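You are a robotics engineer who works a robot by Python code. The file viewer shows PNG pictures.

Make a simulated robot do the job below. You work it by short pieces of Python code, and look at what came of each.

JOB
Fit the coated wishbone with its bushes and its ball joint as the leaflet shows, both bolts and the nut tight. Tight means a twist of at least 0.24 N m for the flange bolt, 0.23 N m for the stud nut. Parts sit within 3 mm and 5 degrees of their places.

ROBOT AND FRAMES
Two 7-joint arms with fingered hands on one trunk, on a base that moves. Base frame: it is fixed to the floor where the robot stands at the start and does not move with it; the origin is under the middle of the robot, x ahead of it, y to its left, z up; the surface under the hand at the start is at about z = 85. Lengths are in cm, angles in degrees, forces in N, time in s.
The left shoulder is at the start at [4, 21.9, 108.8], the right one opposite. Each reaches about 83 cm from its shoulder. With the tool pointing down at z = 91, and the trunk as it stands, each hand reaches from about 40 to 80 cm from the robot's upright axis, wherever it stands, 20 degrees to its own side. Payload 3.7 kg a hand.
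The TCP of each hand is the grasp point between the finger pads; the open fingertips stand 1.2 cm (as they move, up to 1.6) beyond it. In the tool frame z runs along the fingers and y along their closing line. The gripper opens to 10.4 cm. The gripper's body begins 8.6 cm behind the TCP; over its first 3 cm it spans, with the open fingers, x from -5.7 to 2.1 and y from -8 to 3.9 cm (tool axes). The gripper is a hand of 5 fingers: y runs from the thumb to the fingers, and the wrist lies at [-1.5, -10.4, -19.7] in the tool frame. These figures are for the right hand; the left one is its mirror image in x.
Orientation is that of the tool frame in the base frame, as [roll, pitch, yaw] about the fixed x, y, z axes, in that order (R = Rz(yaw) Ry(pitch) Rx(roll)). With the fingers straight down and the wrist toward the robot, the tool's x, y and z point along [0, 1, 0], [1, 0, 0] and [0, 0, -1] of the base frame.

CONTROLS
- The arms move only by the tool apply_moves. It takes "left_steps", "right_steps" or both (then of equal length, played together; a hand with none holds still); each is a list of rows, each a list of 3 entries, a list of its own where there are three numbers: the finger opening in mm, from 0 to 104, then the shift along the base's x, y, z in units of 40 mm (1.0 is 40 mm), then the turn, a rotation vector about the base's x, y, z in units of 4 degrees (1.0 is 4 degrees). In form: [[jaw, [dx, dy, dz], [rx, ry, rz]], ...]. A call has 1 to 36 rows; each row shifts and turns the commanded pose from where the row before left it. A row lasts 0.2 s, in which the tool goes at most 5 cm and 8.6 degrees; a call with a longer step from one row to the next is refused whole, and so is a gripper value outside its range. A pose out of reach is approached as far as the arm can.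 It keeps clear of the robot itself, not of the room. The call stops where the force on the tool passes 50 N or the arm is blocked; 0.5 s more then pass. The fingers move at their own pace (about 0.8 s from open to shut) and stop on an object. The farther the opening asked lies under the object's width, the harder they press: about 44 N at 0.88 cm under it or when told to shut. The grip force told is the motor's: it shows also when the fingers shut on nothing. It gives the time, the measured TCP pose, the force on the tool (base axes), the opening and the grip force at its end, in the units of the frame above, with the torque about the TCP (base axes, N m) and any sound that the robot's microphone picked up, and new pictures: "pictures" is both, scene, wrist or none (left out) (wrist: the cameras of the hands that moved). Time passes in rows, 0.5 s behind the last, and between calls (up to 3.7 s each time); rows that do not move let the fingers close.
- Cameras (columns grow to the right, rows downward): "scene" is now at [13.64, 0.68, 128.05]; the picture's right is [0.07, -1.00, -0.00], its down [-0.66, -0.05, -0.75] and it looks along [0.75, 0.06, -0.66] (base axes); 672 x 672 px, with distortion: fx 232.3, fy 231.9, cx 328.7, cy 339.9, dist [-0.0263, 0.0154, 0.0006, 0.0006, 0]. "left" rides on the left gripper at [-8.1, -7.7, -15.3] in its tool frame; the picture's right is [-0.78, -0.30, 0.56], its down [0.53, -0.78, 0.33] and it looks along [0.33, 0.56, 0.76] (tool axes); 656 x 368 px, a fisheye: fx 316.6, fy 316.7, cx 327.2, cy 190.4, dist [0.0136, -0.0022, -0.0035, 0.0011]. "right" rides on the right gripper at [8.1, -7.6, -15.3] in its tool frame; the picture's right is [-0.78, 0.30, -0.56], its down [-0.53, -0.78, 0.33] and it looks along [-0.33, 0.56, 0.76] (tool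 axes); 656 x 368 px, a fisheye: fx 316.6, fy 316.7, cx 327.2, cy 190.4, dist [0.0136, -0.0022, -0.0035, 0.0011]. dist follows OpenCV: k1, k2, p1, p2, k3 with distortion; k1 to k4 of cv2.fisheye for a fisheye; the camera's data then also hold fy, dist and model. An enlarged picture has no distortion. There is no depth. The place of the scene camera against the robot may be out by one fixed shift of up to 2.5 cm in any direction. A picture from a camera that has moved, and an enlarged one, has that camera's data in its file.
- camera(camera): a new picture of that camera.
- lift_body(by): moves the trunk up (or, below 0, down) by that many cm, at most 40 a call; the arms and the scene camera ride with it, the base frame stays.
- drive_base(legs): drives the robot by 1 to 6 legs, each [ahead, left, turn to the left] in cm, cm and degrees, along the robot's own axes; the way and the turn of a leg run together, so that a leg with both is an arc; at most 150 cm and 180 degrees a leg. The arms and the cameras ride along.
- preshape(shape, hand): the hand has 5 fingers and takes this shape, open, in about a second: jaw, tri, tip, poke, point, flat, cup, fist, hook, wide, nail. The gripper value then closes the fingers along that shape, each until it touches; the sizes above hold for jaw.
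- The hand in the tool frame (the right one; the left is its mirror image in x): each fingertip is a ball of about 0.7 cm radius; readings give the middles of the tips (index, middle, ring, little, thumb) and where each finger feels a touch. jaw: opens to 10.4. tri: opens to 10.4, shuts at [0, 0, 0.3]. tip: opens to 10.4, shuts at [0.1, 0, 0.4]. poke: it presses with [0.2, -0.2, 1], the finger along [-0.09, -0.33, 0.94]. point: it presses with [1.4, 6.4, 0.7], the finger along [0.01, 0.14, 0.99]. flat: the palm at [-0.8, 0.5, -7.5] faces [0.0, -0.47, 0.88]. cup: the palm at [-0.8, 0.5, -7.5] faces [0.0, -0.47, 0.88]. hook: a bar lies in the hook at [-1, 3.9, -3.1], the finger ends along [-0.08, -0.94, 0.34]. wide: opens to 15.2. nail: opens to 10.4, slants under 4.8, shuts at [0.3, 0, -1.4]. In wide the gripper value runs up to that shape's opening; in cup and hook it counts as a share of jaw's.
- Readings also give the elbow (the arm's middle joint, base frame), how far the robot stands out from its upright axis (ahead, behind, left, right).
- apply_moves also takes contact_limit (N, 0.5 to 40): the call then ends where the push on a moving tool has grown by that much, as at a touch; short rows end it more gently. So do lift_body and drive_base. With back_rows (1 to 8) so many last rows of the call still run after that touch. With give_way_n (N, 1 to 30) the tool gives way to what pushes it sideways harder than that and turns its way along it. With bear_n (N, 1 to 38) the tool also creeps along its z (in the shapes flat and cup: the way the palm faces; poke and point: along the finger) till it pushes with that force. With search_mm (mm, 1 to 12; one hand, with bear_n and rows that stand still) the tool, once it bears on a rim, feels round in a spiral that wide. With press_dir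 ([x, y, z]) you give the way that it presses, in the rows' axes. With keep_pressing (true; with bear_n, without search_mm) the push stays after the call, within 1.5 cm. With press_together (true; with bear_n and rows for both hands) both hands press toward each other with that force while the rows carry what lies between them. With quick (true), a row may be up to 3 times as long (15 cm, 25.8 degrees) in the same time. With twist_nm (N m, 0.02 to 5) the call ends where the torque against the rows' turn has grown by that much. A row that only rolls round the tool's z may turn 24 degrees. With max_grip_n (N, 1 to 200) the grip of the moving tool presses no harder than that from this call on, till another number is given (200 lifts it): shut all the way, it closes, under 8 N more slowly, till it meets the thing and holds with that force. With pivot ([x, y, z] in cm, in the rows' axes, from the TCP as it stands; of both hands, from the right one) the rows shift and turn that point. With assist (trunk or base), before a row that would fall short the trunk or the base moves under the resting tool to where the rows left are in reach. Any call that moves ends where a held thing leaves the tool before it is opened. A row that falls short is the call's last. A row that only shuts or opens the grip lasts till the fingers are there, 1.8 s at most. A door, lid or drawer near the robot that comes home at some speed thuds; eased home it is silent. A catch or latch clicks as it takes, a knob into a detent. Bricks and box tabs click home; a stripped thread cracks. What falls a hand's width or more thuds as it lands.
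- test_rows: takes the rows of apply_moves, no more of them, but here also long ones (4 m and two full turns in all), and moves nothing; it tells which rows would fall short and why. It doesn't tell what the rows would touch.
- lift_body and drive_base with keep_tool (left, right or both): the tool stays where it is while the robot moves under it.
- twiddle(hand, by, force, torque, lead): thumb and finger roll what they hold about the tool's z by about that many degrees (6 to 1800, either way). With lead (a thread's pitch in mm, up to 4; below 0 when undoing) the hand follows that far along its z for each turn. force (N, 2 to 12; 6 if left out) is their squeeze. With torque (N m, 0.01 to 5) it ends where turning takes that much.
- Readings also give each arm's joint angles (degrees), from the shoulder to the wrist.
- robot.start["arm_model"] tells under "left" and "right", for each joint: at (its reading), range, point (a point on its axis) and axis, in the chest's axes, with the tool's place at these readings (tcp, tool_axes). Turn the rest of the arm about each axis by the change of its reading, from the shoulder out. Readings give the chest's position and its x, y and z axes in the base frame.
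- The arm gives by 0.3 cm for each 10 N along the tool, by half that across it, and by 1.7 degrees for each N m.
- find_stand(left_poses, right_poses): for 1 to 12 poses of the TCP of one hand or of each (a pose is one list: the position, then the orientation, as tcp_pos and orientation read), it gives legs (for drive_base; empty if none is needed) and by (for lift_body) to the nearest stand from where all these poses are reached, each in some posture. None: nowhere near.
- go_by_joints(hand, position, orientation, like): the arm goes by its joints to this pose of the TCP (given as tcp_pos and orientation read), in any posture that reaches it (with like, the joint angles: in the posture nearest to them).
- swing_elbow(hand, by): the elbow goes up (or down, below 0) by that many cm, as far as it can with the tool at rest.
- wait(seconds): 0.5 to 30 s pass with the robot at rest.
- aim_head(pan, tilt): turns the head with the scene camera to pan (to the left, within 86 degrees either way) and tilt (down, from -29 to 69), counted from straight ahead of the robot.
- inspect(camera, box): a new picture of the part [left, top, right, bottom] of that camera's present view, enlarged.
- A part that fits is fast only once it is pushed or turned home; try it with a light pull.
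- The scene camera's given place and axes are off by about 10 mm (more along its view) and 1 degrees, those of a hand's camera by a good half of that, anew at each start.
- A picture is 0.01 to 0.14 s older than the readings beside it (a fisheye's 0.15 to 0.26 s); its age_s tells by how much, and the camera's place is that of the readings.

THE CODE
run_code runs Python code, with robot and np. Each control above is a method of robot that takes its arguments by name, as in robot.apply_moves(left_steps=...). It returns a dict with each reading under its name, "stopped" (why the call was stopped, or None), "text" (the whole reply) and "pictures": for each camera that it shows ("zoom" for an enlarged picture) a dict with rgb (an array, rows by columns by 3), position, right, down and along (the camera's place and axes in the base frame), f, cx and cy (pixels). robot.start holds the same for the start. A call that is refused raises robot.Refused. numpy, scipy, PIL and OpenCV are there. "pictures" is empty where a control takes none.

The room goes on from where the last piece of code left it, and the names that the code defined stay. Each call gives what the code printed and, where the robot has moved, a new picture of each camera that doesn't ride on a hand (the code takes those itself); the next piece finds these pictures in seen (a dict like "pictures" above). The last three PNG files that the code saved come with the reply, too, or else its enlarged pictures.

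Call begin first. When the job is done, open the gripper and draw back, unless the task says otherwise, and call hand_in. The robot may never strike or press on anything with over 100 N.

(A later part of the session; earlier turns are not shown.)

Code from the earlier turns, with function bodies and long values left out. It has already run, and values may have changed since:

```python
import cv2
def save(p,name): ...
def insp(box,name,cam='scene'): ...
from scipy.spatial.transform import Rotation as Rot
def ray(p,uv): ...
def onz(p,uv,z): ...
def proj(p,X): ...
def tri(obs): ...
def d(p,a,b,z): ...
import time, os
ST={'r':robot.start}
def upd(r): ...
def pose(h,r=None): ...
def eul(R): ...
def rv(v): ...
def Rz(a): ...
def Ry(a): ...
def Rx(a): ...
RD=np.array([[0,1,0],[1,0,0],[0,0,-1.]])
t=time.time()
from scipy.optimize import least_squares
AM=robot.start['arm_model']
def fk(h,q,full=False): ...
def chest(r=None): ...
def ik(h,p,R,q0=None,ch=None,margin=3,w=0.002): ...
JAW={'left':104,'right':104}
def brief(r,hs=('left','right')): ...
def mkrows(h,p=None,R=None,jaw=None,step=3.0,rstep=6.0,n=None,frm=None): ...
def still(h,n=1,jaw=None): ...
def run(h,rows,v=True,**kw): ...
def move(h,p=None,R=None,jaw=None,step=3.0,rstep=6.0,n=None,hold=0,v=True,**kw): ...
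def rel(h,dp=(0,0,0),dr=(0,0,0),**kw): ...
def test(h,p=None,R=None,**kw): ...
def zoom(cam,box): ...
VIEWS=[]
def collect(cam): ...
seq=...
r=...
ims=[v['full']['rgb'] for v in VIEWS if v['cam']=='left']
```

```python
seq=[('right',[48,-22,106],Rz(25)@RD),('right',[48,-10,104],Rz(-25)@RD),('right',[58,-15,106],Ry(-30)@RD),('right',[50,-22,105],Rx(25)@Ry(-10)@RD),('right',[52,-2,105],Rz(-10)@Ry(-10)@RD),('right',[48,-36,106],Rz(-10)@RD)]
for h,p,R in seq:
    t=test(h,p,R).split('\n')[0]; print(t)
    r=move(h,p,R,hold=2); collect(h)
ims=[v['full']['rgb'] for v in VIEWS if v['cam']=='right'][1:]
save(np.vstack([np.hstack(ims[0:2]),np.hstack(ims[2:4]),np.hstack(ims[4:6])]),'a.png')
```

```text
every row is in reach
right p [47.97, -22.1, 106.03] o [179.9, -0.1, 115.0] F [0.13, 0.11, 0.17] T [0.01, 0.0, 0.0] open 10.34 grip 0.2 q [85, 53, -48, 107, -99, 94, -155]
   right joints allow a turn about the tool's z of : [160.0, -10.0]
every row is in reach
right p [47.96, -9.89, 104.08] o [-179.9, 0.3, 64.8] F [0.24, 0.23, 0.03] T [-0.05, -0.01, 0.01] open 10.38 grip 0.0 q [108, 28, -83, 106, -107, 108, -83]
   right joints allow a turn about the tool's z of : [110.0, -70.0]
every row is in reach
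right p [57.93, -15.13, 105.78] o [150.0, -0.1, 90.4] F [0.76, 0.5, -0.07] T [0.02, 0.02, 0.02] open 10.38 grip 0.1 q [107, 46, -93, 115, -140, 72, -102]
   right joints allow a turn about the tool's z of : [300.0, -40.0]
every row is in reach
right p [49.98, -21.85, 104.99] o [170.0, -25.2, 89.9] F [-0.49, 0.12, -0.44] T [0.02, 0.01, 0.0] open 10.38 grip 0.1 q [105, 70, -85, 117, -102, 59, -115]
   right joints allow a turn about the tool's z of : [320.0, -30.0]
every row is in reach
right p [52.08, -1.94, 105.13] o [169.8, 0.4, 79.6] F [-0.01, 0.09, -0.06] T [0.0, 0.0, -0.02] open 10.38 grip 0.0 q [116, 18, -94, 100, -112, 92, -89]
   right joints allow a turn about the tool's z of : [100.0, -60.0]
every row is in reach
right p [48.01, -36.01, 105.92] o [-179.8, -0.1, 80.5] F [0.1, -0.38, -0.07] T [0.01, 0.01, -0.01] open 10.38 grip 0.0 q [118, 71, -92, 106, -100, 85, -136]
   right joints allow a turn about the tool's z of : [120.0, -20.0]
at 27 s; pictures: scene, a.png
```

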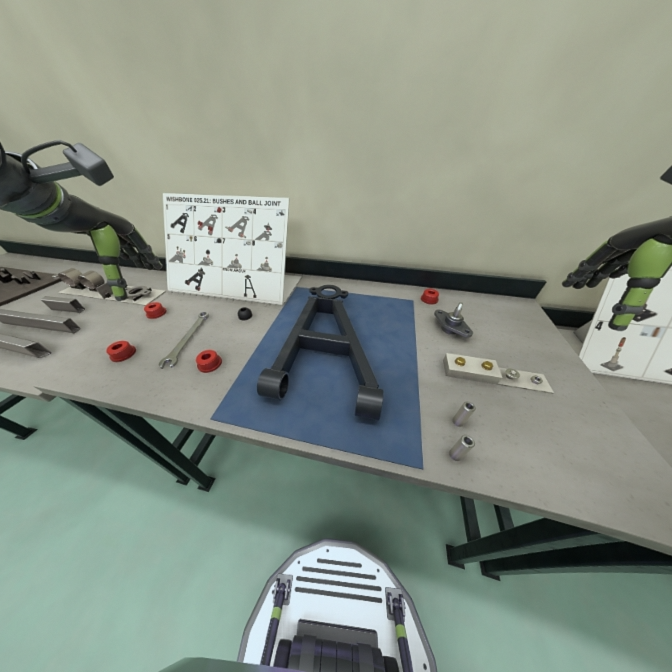

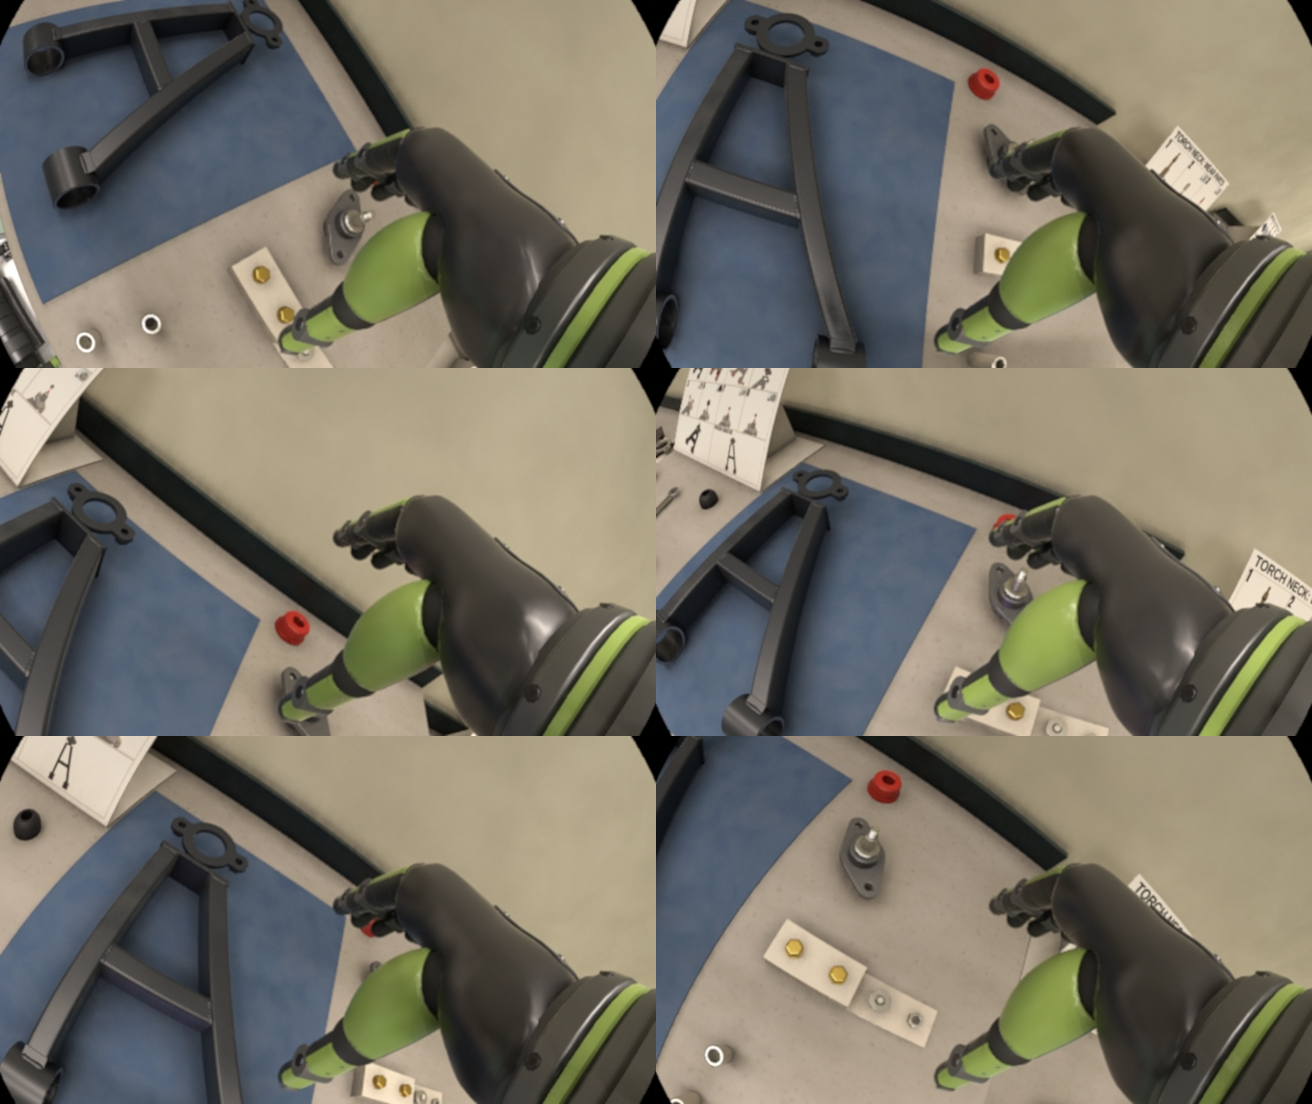

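```python
import pickle
pickle.dump(VIEWS,open('views.pkl','wb'))
for i,v in enumerate(VIEWS): print(i,v['cam'],v['full']['position'])
print(tri([(VIEWS[0]['full'],(455,28)),(VIEWS[1]['full'],(246,74)),(VIEWS[4]['full'],(597,119)),(VIEWS[9]['full'],(299,81)),(VIEWS[10]['full'],(260,252)),(VIEWS[13]['full'],(196,43))]))
def ortho(tiles,z,x0=22,x1=92,y0=-50,y1=62,res=0.05):
    xs=np.arange(x1,x0,-res); ys=np.arange(y1,y0,-res)
    Y,X=np.meshgrid(ys,xs); out=np.zeros(X.shape+(3,),np.uint8); best=np.full(X.shape,-1.0,np.float32)
    for p in tiles:
        D=[X-p['position'][0],Y-p['position'][1],z-p['position'][2]]
        c=[(D[0]*p[k][0]+D[1]*p[k][1]+D[2]*p[k][2]).astype(np.float32) for k in ('right','down','along')]
        zz=np.maximum(c[2],1e-3); u=p['f']*c[0]/zz+p['cx']; v=p['f']*c[1]/zz+p['cy']
        H,W=p['rgb'].shape[:2]; m=np.minimum(np.minimum(u,W-1-u),np.minimum(v,H-1-v)); ok=(m>0)&(m>best)&(c[2]>0)
        im=cv2.remap(p['rgb'],u.astype(np.float32),v.astype(np.float32),cv2.INTER_LINEAR)
        out[ok]=im[ok]; best[ok]=m[ok]
    return out,best>0
o,m=ortho(VIEWS[0]['tiles'],85); save(cv2.resize(o,None,fx=.4,fy=.4,interpolation=cv2.INTER_AREA),'a.png')
o,m=ortho(VIEWS[7]['tiles'],85); save(cv2.resize(o,None,fx=.4,fy=.4,interpolation=cv2.INTER_AREA),'b.png')
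```

```text
0 left [ 34.62  -3.35 126.87]
1 right [ 36.69 -23.79 127.33]
2 left [ 40.72  27.92 121.48]
3 left [ 44.38   1.39 119.21]
4 left [ 43.7    4.18 115.51]
5 left [ 41.81  13.36 120.81]
6 left [ 43.86  30.63 121.38]
7 scene [ 13.6    0.86 128.23]
8 right [ 37.56 -17.94 121.41]
9 right [ 44.37   0.88 119.38]
10 right [ 43.49  -6.99 115.16]
11 right [ 39.65 -20.16 120.88]
12 right [ 43.46   8.08 118.79]
13 right [ 41.8  -26.86 121.17]
(array([ 77.4 , -19.32,  86.32]), array([1.06, 0.22, 0.37, 0.68, 0.56, 0.13]))
at 27 s; pictures: a.png, b.png
```

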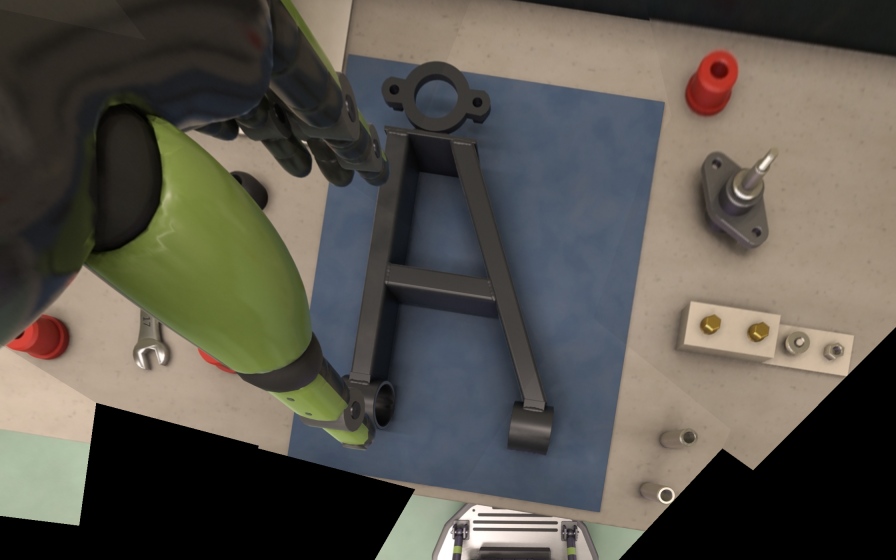

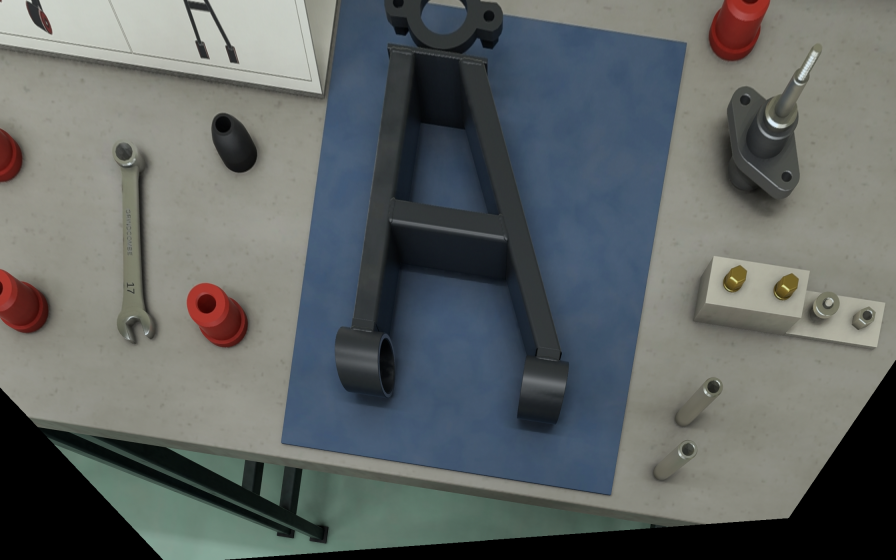

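```python
Z0=86.0; RES=0.05
def prep(o,m):
    g=cv2.cvtColor(o,cv2.COLOR_RGB2GRAY).astype(np.float32)
    f=o.astype(np.float32)+1; 
    tab=(g>90)&(g<225)&(np.abs(f[...,0]/f[...,1]-1.05)<0.13)&(f[...,2]/f[...,1]>0.78)&(f[...,2]/f[...,1]<1.02)&m
    tab=cv2.erode(tab.astype(np.uint8),np.ones((25,25),np.uint8))>0
    hp=(cv2.GaussianBlur(g,(0,0),1.8)/(cv2.GaussianBlur(g,(0,0),10)+1)-1)
    hp=np.clip(hp,-0.05,0.05)
    return hp,tab
OR=[]
for v in VIEWS:
    o,m=ortho(v['tiles'],Z0 if v['cam']!='scene' else 88.5); OR.append(prep(o,m))
sift=cv2.SIFT_create(nfeatures=6000,contrastThreshold=0.01)
FE=[]
for hp,tab in OR:
    im=np.clip(128+hp*2500,0,255).astype(np.uint8)
    k=sift.detect(im,tab.astype(np.uint8))
    k=[x for x in k if x.size>4]
    seen_=set(); kk=[]
    for x in k:
        key=(round(x.pt[0],1),round(x.pt[1],1))
        if key in seen_: continue
        seen_.add(key); x.angle=0; kk.append(x)
    k,dsc=sift.compute(im,kk); FE.append((np.array([x.pt for x in k]),dsc))
print([len(f[0]) for f in FE])
MT={}
for i in range(len(VIEWS)):
    for j in range(i+1,len(VIEWS)):
        if len(FE[i][0])<10 or len(FE[j][0])<10: continue
        mm=cv2.BFMatcher().knnMatch(FE[i][1],FE[j][1],k=2)
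        g=[(a.queryIdx,a.trainIdx) for a,b in mm if a.distance<0.8*b.distance and np.linalg.norm(FE[i][0][a.queryIdx]-FE[j][0][a.trainIdx])*RES<6]
        if len(g)<12: continue
        g=np.array(g); H,inl=cv2.findHomography(FE[i][0][g[:,0]],FE[j][0][g[:,1]],cv2.RANSAC,2.0)
        if H is not None and inl.sum()>=12: MT[i,j]=g[inl.ravel()>0]
print({k:len(v) for k,v in MT.items()})
```

```text
[1034, 1954, 1488, 755, 1347, 1013, 1983, 2030, 1458, 1232, 1214, 1300, 956, 2289]
{(0, 1): 141, (0, 2): 138, (0, 3): 69, (0, 4): 54, (0, 5): 141, (0, 6): 44, (0, 7): 181, (0, 8): 117, (0, 9): 111, (0, 10): 73, (0, 11): 79, (0, 12): 78, (0, 13): 152, (1, 2): 136, (1, 3): 94, (1, 4): 76, (1, 5): 170, (1, 6): 49, (1, 7): 248, (1, 8): 223, (1, 9): 220, (1, 10): 114, (1, 11): 156, (1, 12): 114, (1, 13): 425, (2, 3): 87, (2, 4): 73, (2, 5): 150, (2, 6): 173, (2, 7): 265, (2, 8): 156, (2, 9): 98, (2, 10): 37, (2, 11): 124, (2, 12): 111, (2, 13): 125, (3, 4): 58, (3, 5): 45, (3, 6): 97, (3, 7): 81, (3, 8): 73, (3, 9): 91, (3, 10): 73, (3, 11): 104, (3, 12): 91, (3, 13): 56, (4, 5): 44, (4, 6): 65, (4, 7): 100, (4, 8): 43, (4, 9): 112, (4, 10): 65, (4, 11): 73, (4, 12): 62, (4, 13): 80, (5, 6): 52, (5, 7): 140, (5, 8): 118, (5, 9): 134, (5, 10): 72, (5, 11): 102, (5, 12): 63, (5, 13): 145, (6, 7): 176, (6, 8): 92, (6, 9): 47, (6, 10): 37, (6, 11): 104, (6, 12): 79, (6, 13): 48, (7, 8): 207, (7, 9): 123, (7, 10): 85, (7, 11): 153, (7, 12): 91, (7, 13): 245, (8, 9): 99, (8, 10): 77, (8, 11): 219, (8, 12): 93, (8, 13): 148, (9, 10): 104, (9, 11): 125, (9, 12): 98, (9, 13): 163, (10, 11): 91, (10, 12): 71, (10, 13): 103, (11, 12): 99, (11, 13): 117, (12, 13): 88}
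at 27 s; pictures: none, as the robot has not moved
```

```python
def camR(p): return np.array([p['right'],p['down'],p['along']],float).T
def o2w(pt,z): return np.c_[92-pt[:,1]*RES,62-pt[:,0]*RES,np.full(len(pt),z)]
RAYS=[]
for v,f in zip(VIEWS,FE):
    X=o2w(f[0],Z0 if v['cam']!='scene' else 88.5); p=v['tiles'][0]
    dd=(X-p['position'])@camR(p); RAYS.append(dd/np.linalg.norm(dd,axis=1,keepdims=True))
CI={'left':0,'right':1,'scene':2}
def hits(x):
    out=[]
    for i,v in enumerate(VIEWS):
        p=v['tiles'][0]; c=x[6*CI[v['cam']]:][:6]; e=x[21+6*i:][:6]
        R=camR(p); o=p['position']+R@c[:3]+e[:3]; R=rv(e[3:])@R@rv(c[3:])
        dd=RAYS[i]@R.T; nrm=np.array([-x[19]/100,-x[20]/100,1]); t=((np.array([55,0,x[18]])-o)@nrm)/(dd@nrm)
        out.append(o+dd*t[:,None])
    return out
def res(x,sp=0.03,sr=0.05):
    H=hits(x); rr=[]
    for (i,j),g in MT.items(): rr.append(((H[i][g[:,0]]-H[j][g[:,1]])[:,:2]/0.1).ravel())
    e=x[21:].reshape(-1,6)
    return np.concatenate(rr+[(e[:,:3]/sp).ravel(),(e[:,3:]/sr).ravel(),x[:12]/1.0,x[19:21]/0.02])
x0=np.zeros(21+6*len(VIEWS)); x0[18]=86
s=least_squares(res,x0,loss='soft_l1',max_nfev=30); x=s.x
cov=np.linalg.inv(s.jac.T@s.jac); sd=np.sqrt(np.diag(cov))
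np.set_printoptions(precision=3)
for c in CI: print(c,x[6*CI[c]:][:6],sd[6*CI[c]:][:6])
print('plane',x[18:21],sd[18:21]); print(x[21:].reshape(-1,6)); print('median res cm',np.median(np.abs(res(x)[:-100]))*0.1)
np.set_printoptions(precision=2)
```

```text
left [-0.489 -0.101  0.782 -0.605 -0.237 -0.004] [0.056 0.051 0.054 0.038 0.042 0.044]
right [ 0.289 -0.157 -0.535 -0.207 -0.377  0.405] [0.056 0.05  0.064 0.039 0.041 0.045]
scene [-0.9    0.727  1.95  -1.818 -0.851  0.012] [0.066 0.065 0.078 0.052 0.063 0.06 ]
plane [85.572 -0.     0.003] [0.066 0.02  0.02 ]
[[ 0.01   0.111 -0.011  0.014  0.011  0.127]
 [-0.015  0.039 -0.019 -0.016 -0.028  0.065]
 [ 0.109 -0.047 -0.074  0.017 -0.078 -0.032]
 [-0.005 -0.105 -0.005  0.037  0.099  0.139]
 [-0.008 -0.083 -0.004  0.02  -0.107 -0.087]
 [-0.033  0.035  0.006 -0.148 -0.001 -0.022]
 [-0.005  0.009  0.035 -0.098  0.019 -0.008]
 [-0.     0.     0.     0.    -0.    -0.   ]
 [ 0.078 -0.008 -0.049  0.011  0.061  0.049]
 [-0.007  0.058 -0.055 -0.105 -0.013  0.035]
 [ 0.133 -0.033  0.121  0.046 -0.194 -0.182]
 [ 0.026 -0.007  0.01   0.105  0.048  0.01 ]
 [-0.073 -0.028  0.024 -0.113  0.042 -0.043]
 [-0.085  0.091  0.069  0.048  0.009 -0.008]]
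median res cm 0.019911113502367073
at 27 s; pictures: none, as the robot has not moved
```

```python
CAL={c:x[6*CI[c]:][:6].copy() for c in CI}; ZT=85.57; XB=x.copy()
def fix(p,cam,e=None):
    p=dict(p); R=camR(p); c=CAL[cam]; o=p['position']+R@c[:3]; R=R@rv(c[3:])
    if e is not None: o=o+e[:3]; R=rv(e[3:])@R
    p['position']=o; p['right'],p['down'],p['along']=R[:,0],R[:,1],R[:,2]; p['cam']=cam; return p
for i,v in enumerate(VIEWS):
    v['ft']=[fix(t,v['cam'],x[21+6*i:][:6]) for t in v['tiles']]; v['ff']=fix(v['full'],v['cam'],x[21+6*i:][:6])
def virt(tiles,X,size,N=440,up=(0,0,1)):
    o=tiles[0]['position']; a=np.array(X,float)-o; dist=np.linalg.norm(a); a/=dist
    up=np.array(up,float)
    if abs(a@up)>0.97: up=np.array([1.,0,0])
    rt=np.cross(a,up); rt/=np.linalg.norm(rt); dn=np.cross(a,rt); f=N*dist/size
    u,v=np.meshgrid(np.arange(N)-N/2,np.arange(N)-N/2); D=u[...,None]/f*rt+v[...,None]/f*dn+a
    out=np.zeros((N,N,3),np.uint8); best=np.full((N,N),-1.0)
    for p in tiles:
        c=D@camR(p); zz=np.maximum(c[...,2],1e-3); uu=p['f']*c[...,0]/zz+p['cx']; vv=p['f']*c[...,1]/zz+p['cy']
        H,W=p['rgb'].shape[:2]; m=np.minimum(np.minimum(uu,W-1-uu),np.minimum(vv,H-1-vv)); ok=(m>0)&(m>best)&(c[...,2]>0)
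        if not ok.any(): continue
        im=cv2.remap(p['rgb'],uu.astype(np.float32),vv.astype(np.float32),cv2.INTER_CUBIC); out[ok]=im[ok]; best[ok]=m[ok]
    return dict(rgb=out,position=o,right=rt,down=dn,along=a,f=f,cx=N/2,cy=N/2)
def gam(im,g=0.6): return (255*(im/255.)**g).astype(np.uint8)
def sheet(ims,name,cols=3):
    ims=[i['rgb'] if isinstance(i,dict) else i for i in ims]
    while len(ims)%cols: ims.append(np.zeros_like(ims[0]))
    save(np.vstack([np.hstack(ims[k:k+cols]) for k in range(0,len(ims),cols)]),name)
def unit(v): v=np.array(v,float); return v/np.linalg.norm(v)
def basis(n):
    n=unit(n); u=np.cross(n,[0,0,1]) if abs(n[2])<0.9 else np.cross([0,1,0],n); u=unit(u); return u,np.cross(u,n) if abs(n[2])<0.9 else np.cross(n,u)
def circ(c,n,r,N=72,a0=0,a1=360):
    u,v=basis(n); t=np.radians(np.linspace(a0,a1,N,endpoint=(a1-a0)<360)); return np.array(c)+r*(np.cos(t)[:,None]*u+np.sin(t)[:,None]*v)
def draw(p,curves,g=0.7,col=(0,255,0)):
    im=gam(p['rgb'],g).copy()
    for C in curves:
        for u,v in np.atleast_2d(proj(p,C)):
            if abs(u)<5000 and abs(v)<5000: cv2.circle(im,(int(round(u*16)),int(round(v*16))),14,col,-1,cv2.LINE_AA,4)
    return im
TL=[40.5,15.3,88.5]; TR=[37.8,-4.6,88.5]
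VL=[virt(VIEWS[i]['ft'],TL,9) for i in (2,7,8)]; VR=[virt(VIEWS[i]['ft'],TR,9) for i in (2,7,8,1,11,0)]
sheet([gam(v['rgb']) for v in VL+VR],'a.png')
```

```text
at 27 s; pictures: a.png
```

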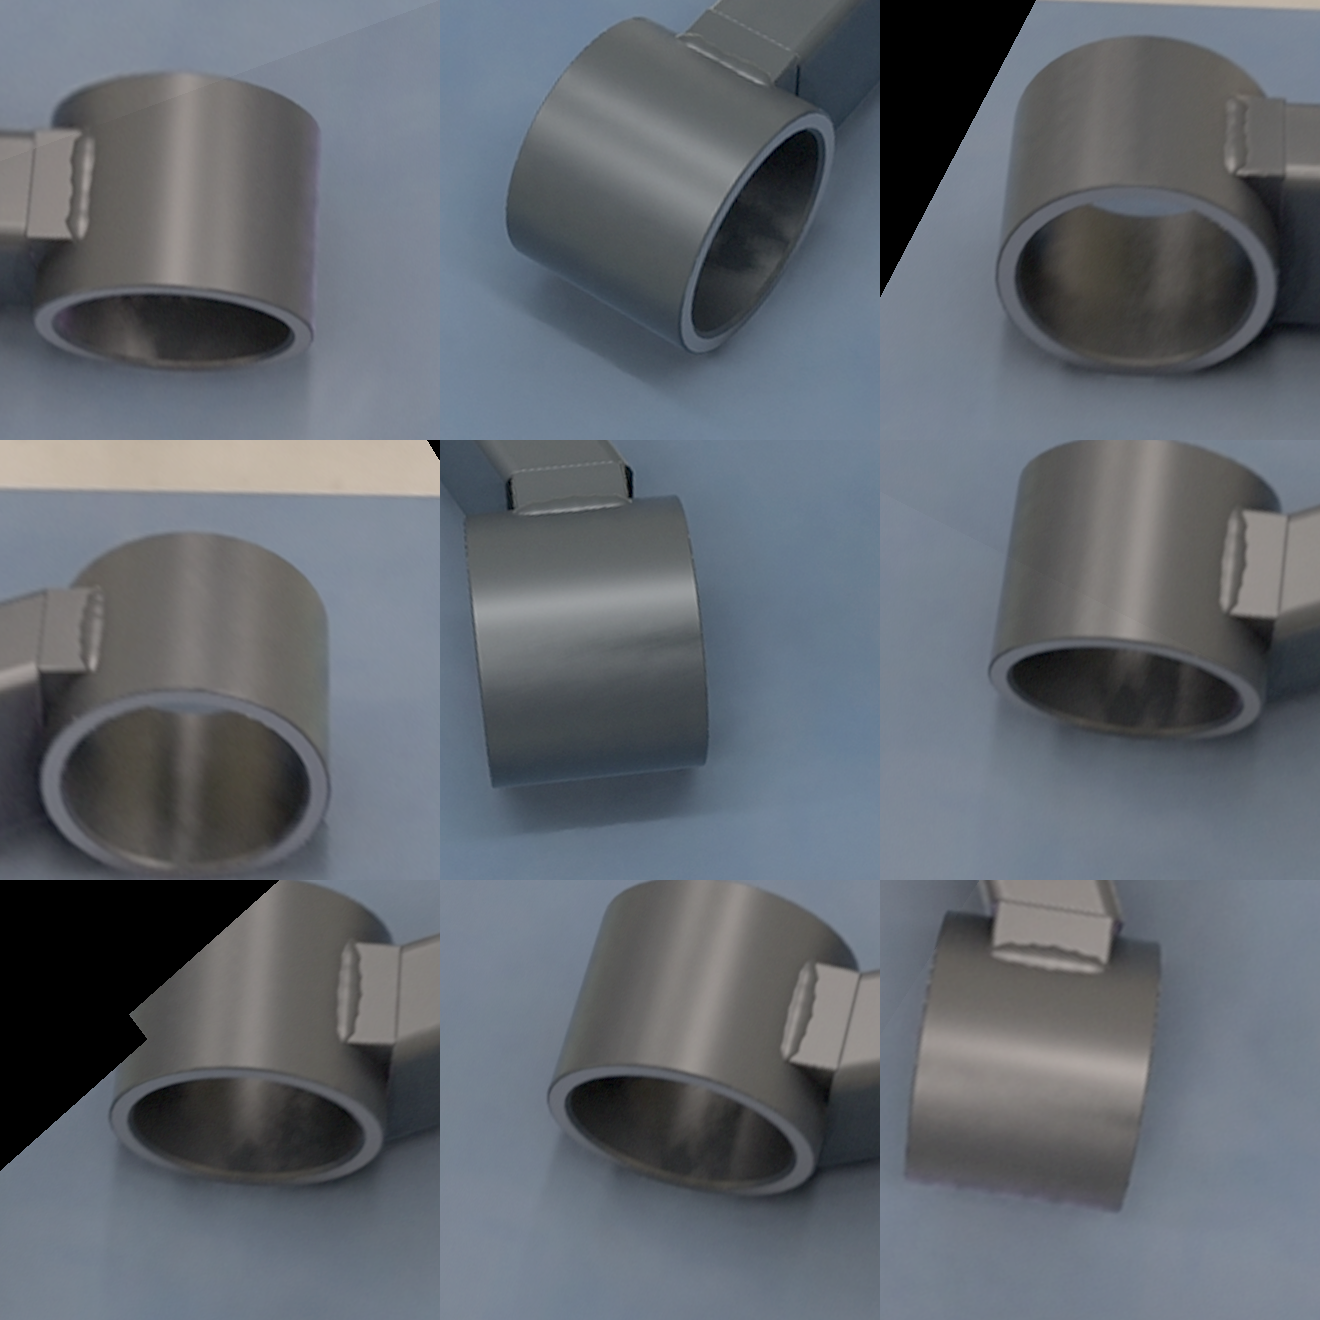

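```python
from scipy.ndimage import map_coordinates, gaussian_filter
def pproj(p,X):
    c=(np.array(X)-p['position'])@camR(p); return np.c_[p['f']*c[:,0]/c[:,2]+p['cx'],p['f']*c[:,1]/c[:,2]+p['cy']]
def chan(p,mode):
    key='_'+mode
    if key not in p:
        f=p['rgb'].astype(float)
        if mode=='g': g=np.log(f.mean(2)+12)
        elif mode=='r': g=(f[...,0]-f[...,1])/(f.sum(2)+30)*3
        elif mode=='b': g=(f[...,2]-f[...,0])/(f.sum(2)+30)*3
        p[key]=gaussian_filter(g,1.0)
    return p[key]
def edgefit(model,x0,wins=(14,8,5,3),prior=None,verbose=True):
    # model(x)-> list of (picture, pts3d, sign, mode); sign +1: brighter outward (away from the curve's centroid)
    x=np.array(x0,float)
    for w in wins:
        T=[]
        for p,C,sg,mode in model(x):
            uv=pproj(p,C); t=np.gradient(uv,axis=0); nn=np.c_[t[:,1],-t[:,0]]; nn/=np.linalg.norm(nn,axis=1,keepdims=True)+1e-9
            if np.sum((uv-uv.mean(0))*nn)<0: nn=-nn
            s=np.arange(-w,w+.01,0.25); P=uv[:,None]+s[None,:,None]*nn[:,None]
            g=map_coordinates(chan(p,mode),[P[...,1],P[...,0]],order=1,mode='nearest'); dg=np.gradient(gaussian_filter(g,(0,1.5)),axis=1)*4
            dg=np.abs(dg) if sg==0 else dg*sg
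            k=dg.argmax(1); mag=dg.max(1); H,W=p['rgb'].shape[:2]
            ok=(k>0)&(k<len(s)-1)&(mag>0.015)&(uv[:,0]>3)&(uv[:,0]<W-3)&(uv[:,1]>3)&(uv[:,1]<H-3)
            T.append((uv+s[k][:,None]*nn,nn,ok*1.0))
        def f(x):
            r=[((pproj(p,C)-q)*nn).sum(1)*ok for (p,C,_,_),(q,nn,ok) in zip(model(x),T)]
            if prior is not None: r.append(np.atleast_1d(prior(x)))
            return np.concatenate(r)
        s=least_squares(f,x,loss='cauchy',f_scale=max(0.7,w/5)); x=s.x
    if verbose:
        r=f(x); r=r[r!=0]; print('fit',np.round(x,2).tolist(),'n',len(r),'med px',round(np.median(np.abs(r)),2))
    return x
print(tri([(VL[1],(318,230)),(VL[2],(257,280))]),tri([(VR[2],(247,248)),(VR[3],(246,246)),(VR[4],(246,249))]))
def tmodel(x):
    c=x[:3]; n=Rz(x[3])@np.array([0,1.,0]); D,L,ri,ro=x[4:8]
    Lo,Li,Ri,Ro=c+n*L/2,c-n*L/2,c-n*(D-L/2),c-n*(D+L/2); out=[]
    for p,cc in [(VL[0],Lo),(VL[1],Li),(VL[2],Li),(VR[0],Ri),(VR[2],Ro),(VR[3],Ro),(VR[4],Ro)]:
        out.append((p,circ(cc,n,ri,50,-40,220),1,'g')); out.append((p,circ(cc,n,ro,50,-20,200),-1,'g'))
    return out
a,_=tri([(VL[1],(318,230)),(VL[2],(257,280))]); b,_=tri([(VR[2],(247,248)),(VR[3],(246,246)),(VR[4],(246,249))])
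n=unit(a-b); n[2]=0; x0=np.r_[a+n*2.3,np.degrees(np.arctan2(-n[0],n[1])),np.linalg.norm(a-b),4.6,2.3,2.62]
xt=edgefit(tmodel,x0,wins=(20,10,6,3,3))
M=tmodel(xt); sheet([draw(M[2*i][0],[M[2*i][1],M[2*i+1][1]]) for i in range(6)],'a.png')
```

```text
(array([41.06, 13.35, 88.7 ]), array([0.01, 0.01])) (array([38.35, -5.02, 88.05]), array([0.03, 0.04, 0.04]))
fit [41.35, 15.47, 88.61, -8.39, 18.88, 4.39, 2.4, 2.74] n 682 med px 0.49
at 27 s; pictures: a.png
```

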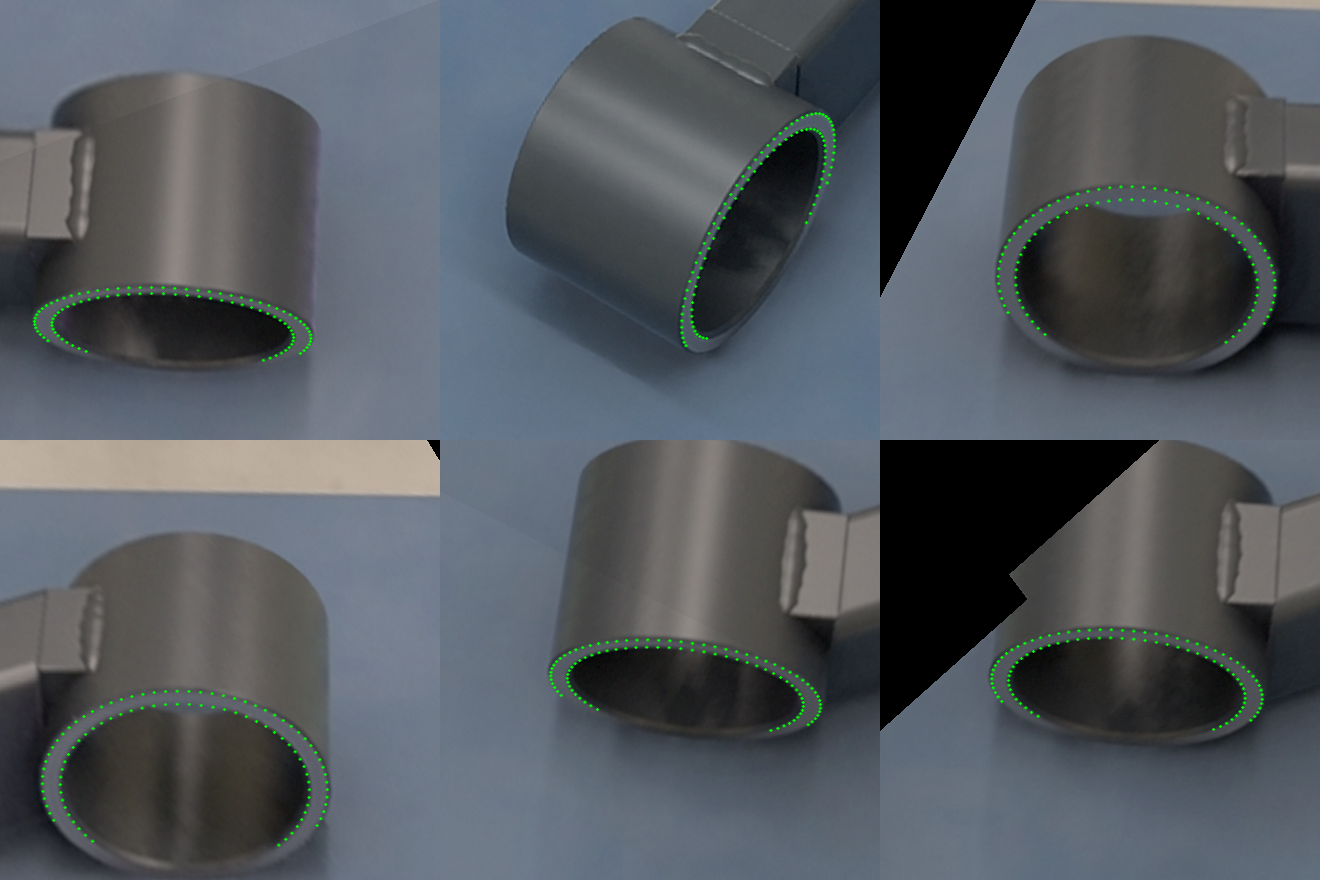

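```python
WB=xt.copy()
g=lambda uv,z: onz(VIEWS[7]['ff'],uv,z)
for n_,uv in [('A',(121,352)),('B',(208,362)),('C',(155,311)),('D',(430,297)),('boot',(245,314)),('sl1',(464,413)),('sl2',(461,448))]: print(n_,g(uv,ZT+1.5))
BB=g((208,362),ZT+1.3); BD=g((430,297),ZT+1.3); SL1=g((464,413),ZT+2.5)
VB=[virt(VIEWS[i]['ft'],BB,8) for i in (2,6,7)]; VD=[virt(VIEWS[i]['ft'],BD,8) for i in (7,10,13)]; VS=[virt(VIEWS[i]['ft'],SL1,8) for i in (0,7,13)]
sheet([gam(v['rgb'],0.8) for v in VB+VD+VS],'a.png')
```

```text
A [48.83 55.5  87.07]
B [47.32 32.7  87.07]
C [65.56 58.02 87.07]
D [ 78.61 -23.94  87.07]
boot [65.88 30.58 87.07]
sl1 [ 38.67 -20.96  87.07]
sl2 [ 32.06 -18.3   87.07]
at 27 s; pictures: a.png
```

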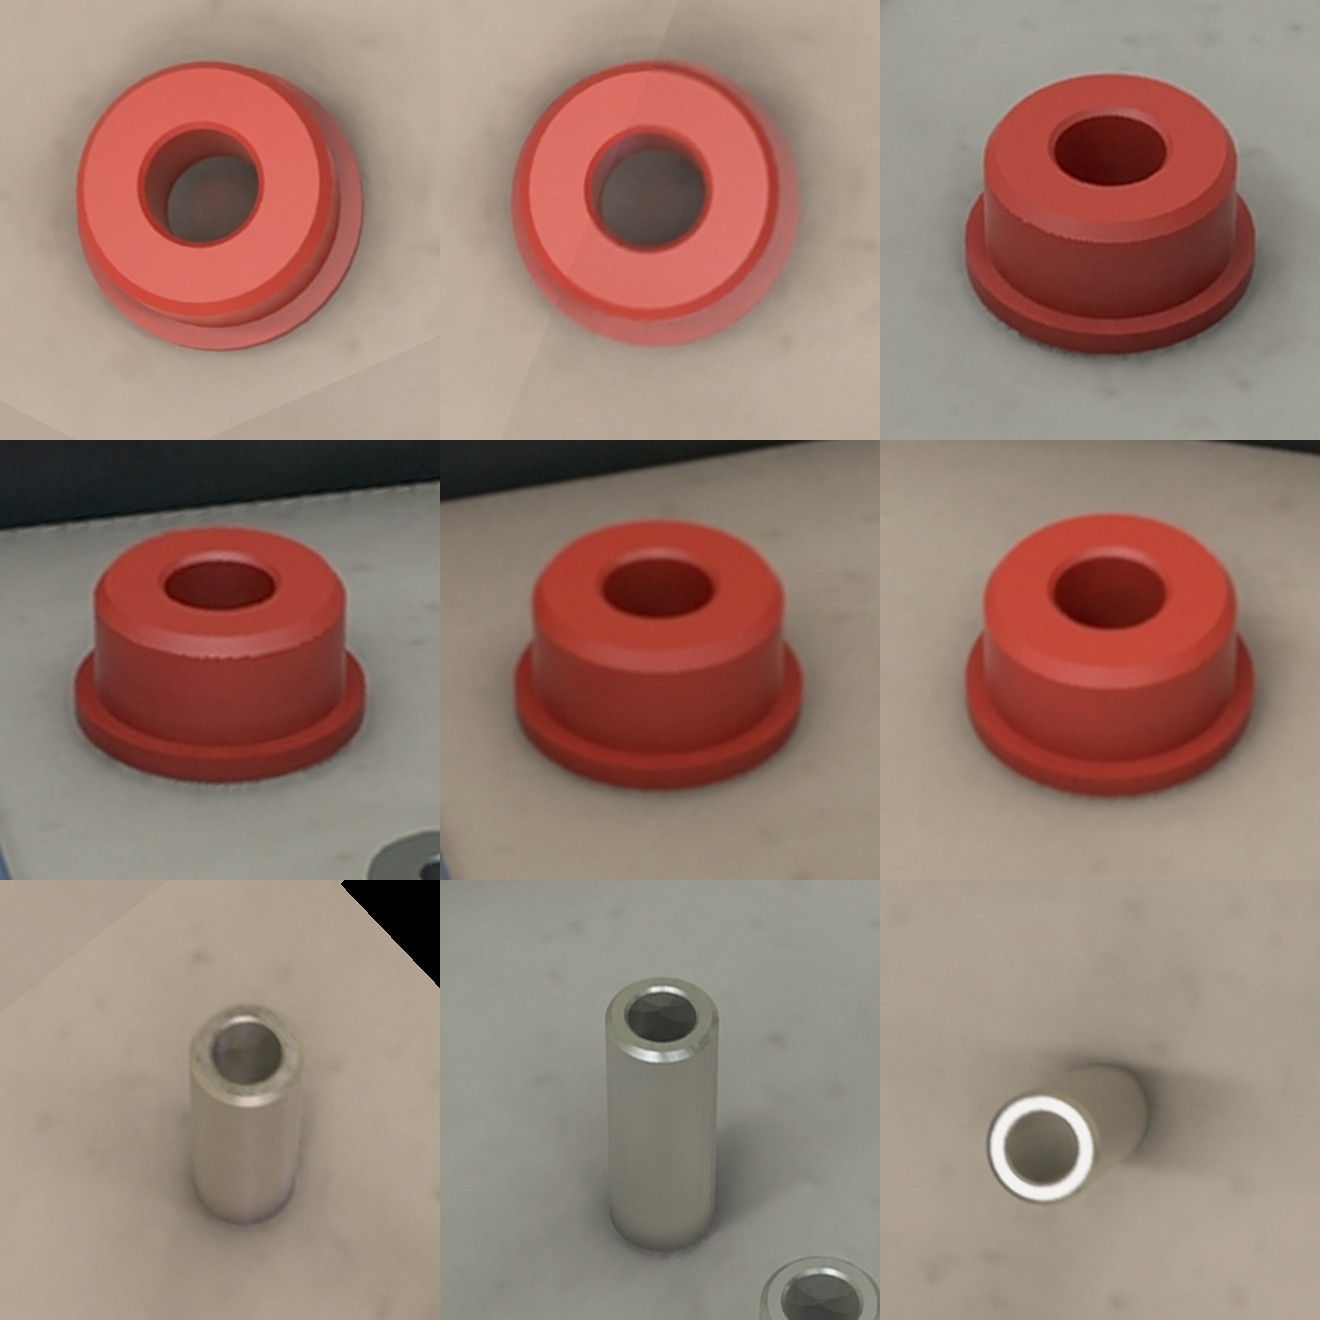

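```python
def arc(p,c,n,r,side,N=40,span=180):
    # half of a circle; side=+1 the half that bulges toward +n in the picture, -1 toward -n
    n=unit(n); v=unit(p['position']-np.array(c)); w=v-(v@n)*n; w=unit(w) if np.linalg.norm(w)>1e-3 else basis(n)[0]
    near=-side if v@n>0 else side
    w=w*near; u=np.cross(n,w); t=np.radians(np.linspace(-span/2,span/2,N))
    return np.array(c)+r*(np.cos(t)[:,None]*w+np.sin(t)[:,None]*u)
UP=np.array([0,0,1.])
def bmodel(x):
    out=[]; H,rf,rb,rh,rt,tf=x[4:10]
    for vs,c in [([VB[2]],x[:2]),(VD,x[2:4])]:
        c=np.r_[c,ZT]
        for p in vs:
            out+=[(p,arc(p,c,UP,rf,-1),-1,'r'),(p,arc(p,c+UP*H,UP,rt,1,span=100),-1,'r'),(p,circ(c+UP*(H-0.1),UP,rh,40),1,'g'),(p,arc(p,c+UP*tf,UP,rf,-1,span=140),-1,'g')]
            s=unit(np.cross(UP,p['position']-c))
            for sg in (1,-1): out.append((p,c+sg*s*rb+UP*np.linspace(1.6,2.1,12)[:,None],0,'r'))
    c=np.r_[x[:2],ZT]
    for p in VB[:2]: out+=[(p,circ(c+UP*H,UP,rt,60),-1,'g'),(p,arc(p,c+UP*tf,UP,rf,-1),-1,'r')]
    return out
xb=edgefit(bmodel,np.r_[BB[:2],BD[:2],2.5,2.62,2.27,1.0,2.08,0.4],wins=(14,8,5,3))
M=bmodel(xb)
sheet([draw(p,[m[1] for m in M if m[0] is p]) for p in VB+VD],'a.png')
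print('sleeve top',tri([(VS[0],(247,169)),(VS[1],(222,134)),(VS[2],(161,268))]))
```

```text
fit [47.9, 33.01, 79.34, -24.22, 2.68, 2.63, 2.25, 0.99, 2.09, 0.17] n 880 med px 0.7
sleeve top (array([ 37.55, -19.95,  91.15]), array([0.02, 0.01, 0.01]))
at 27 s; pictures: a.png
```

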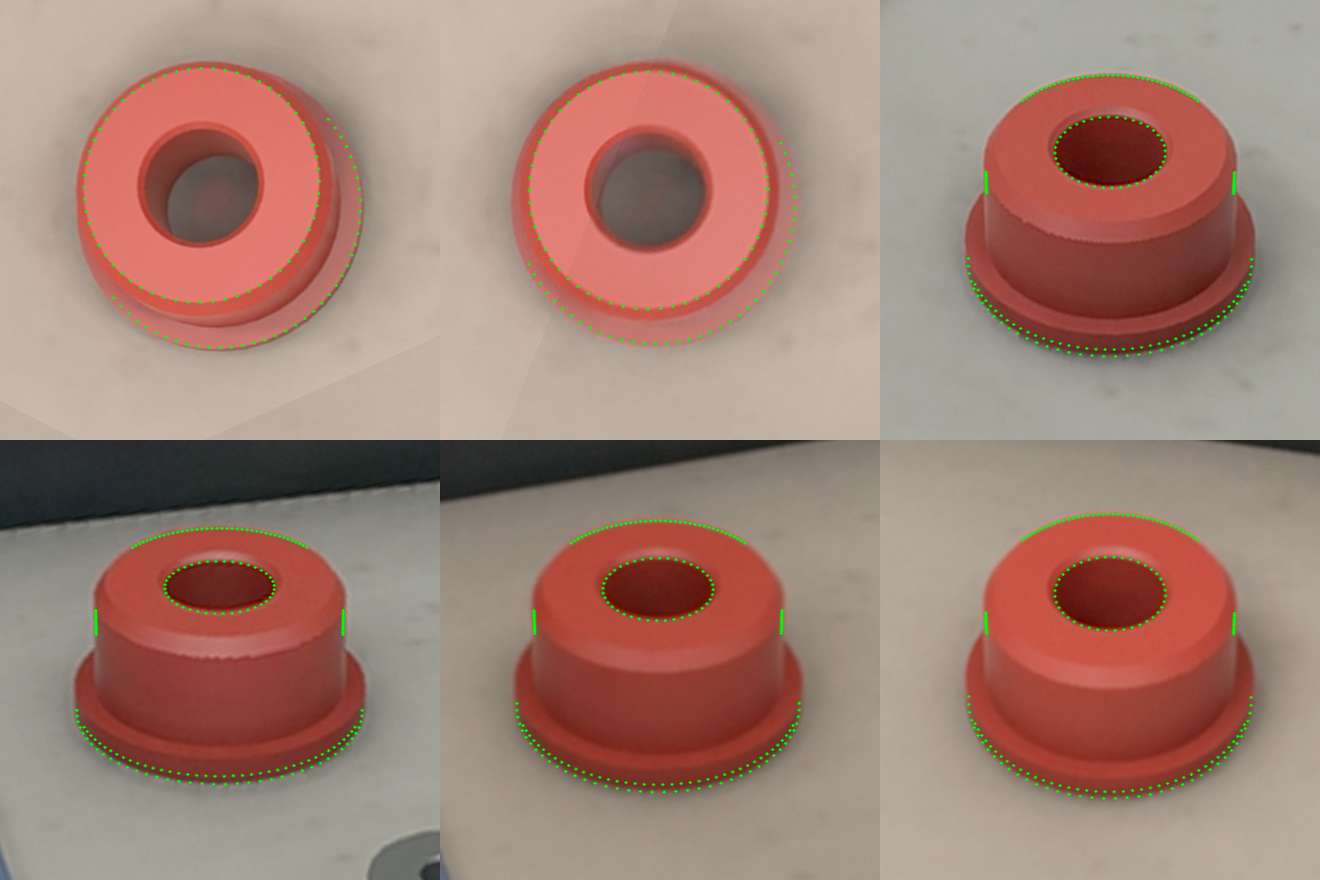

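```python
def cam(c): return fix(robot.camera(camera=c)['pictures'][c],c)
def shape(h,s):
    r=upd(robot.preshape(shape=s,hand=h)); JAW[h]=104; return r
def grip(h,j,n=1,v=True,**kw):
    r=run(h,still(h,n,j),v=v,**kw)
    if v: print('   tips',r[h+'_fingertips'])
    return r
move('right',[48,-14,108],Rz(0)@RD,hold=1)
ims=[]
for s_ in ['tip','tri','nail']:
    r=shape('right',s_); print(s_,r['right_opening'],r['right_fingertips'])
    for j in (52,20):
        r=grip('right',j,v=False); print('  ',j,r['right_opening'],r['right_fingertips'])
        if j==52: ims.append(zoom('scene',[380,130,560,310])['rgb']); ims.append(cv2.resize(zoom('right',[200,90,480,368])['rgb'],(672,672)))
sheet([cv2.resize(i,(440,440),interpolation=cv2.INTER_AREA) for i in ims[0::2]+ims[1::2]],'a.png')
```

```text
right p [47.86, -13.8, 108.14] o [-179.9, -0.1, 90.0] F [-0.2, -1.2, -1.0] T [0.03, 0.01, 0.0] open 10.38 grip 0.1 q [119, 42, -88, 108, -97, 88, -113]
   right joints allow a turn about the tool's z of : [120.0, -40.0]
tip 9.78 [[-0.03, 5.84, 0.15], [-0.92, -0.4, -4.31], [-2.54, -0.73, -5.3], [-3.54, -0.96, -5.54], [-0.05, -5.91, 0.22]]
   52 4.98 [[-0.05, 3.18, 0.42], [-0.88, -0.39, -4.67], [-2.52, -0.74, -5.42], [-3.72, -0.96, -6.13], [-0.05, -3.32, 0.3]]
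   20 1.85 [[0.13, 1.55, 0.35], [-0.88, -0.39, -4.67], [-2.53, -0.73, -5.6], [-3.6, -0.8, -6.24], [0.02, -1.57, 0.28]]
tri 9.5 [[0.8, 5.37, 0.39], [-0.86, 5.32, 0.42], [-2.53, -0.73, -5.6], [-3.6, -0.8, -6.24], [0.01, -5.95, 0.18]]
   52 5.08 [[0.83, 3.27, 0.38], [-0.95, 3.2, 0.36], [-2.47, -0.73, -5.52], [-3.56, -0.9, -6.08], [-0.01, -3.41, 0.34]]
   20 1.8 [[0.92, 1.6, 0.4], [-0.86, 1.55, 0.43], [-2.47, -0.73, -5.52], [-3.64, -0.84, -6.21], [0.06, -1.49, 0.16]]
nail 9.27 [[0.13, 5.8, 0.13], [-0.92, -0.36, -4.39], [-2.47, -0.73, -5.52], [-3.64, -0.84, -6.21], [0.02, -5.89, 0.22]]
   52 5.33 [[0.1, 3.08, -1.1], [-0.87, -0.47, -4.8], [-2.49, -0.77, -5.59], [-3.64, -0.84, -6.21], [-0.03, -3.33, -1.02]]
   20 2.02 [[0.27, 1.7, -1.34], [-0.84, -0.31, -4.77], [-2.52, -0.71, -5.41], [-3.64, -0.84, -6.21], [0.36, -1.69, -1.62]]
at 41 s; pictures: scene, a.png
```

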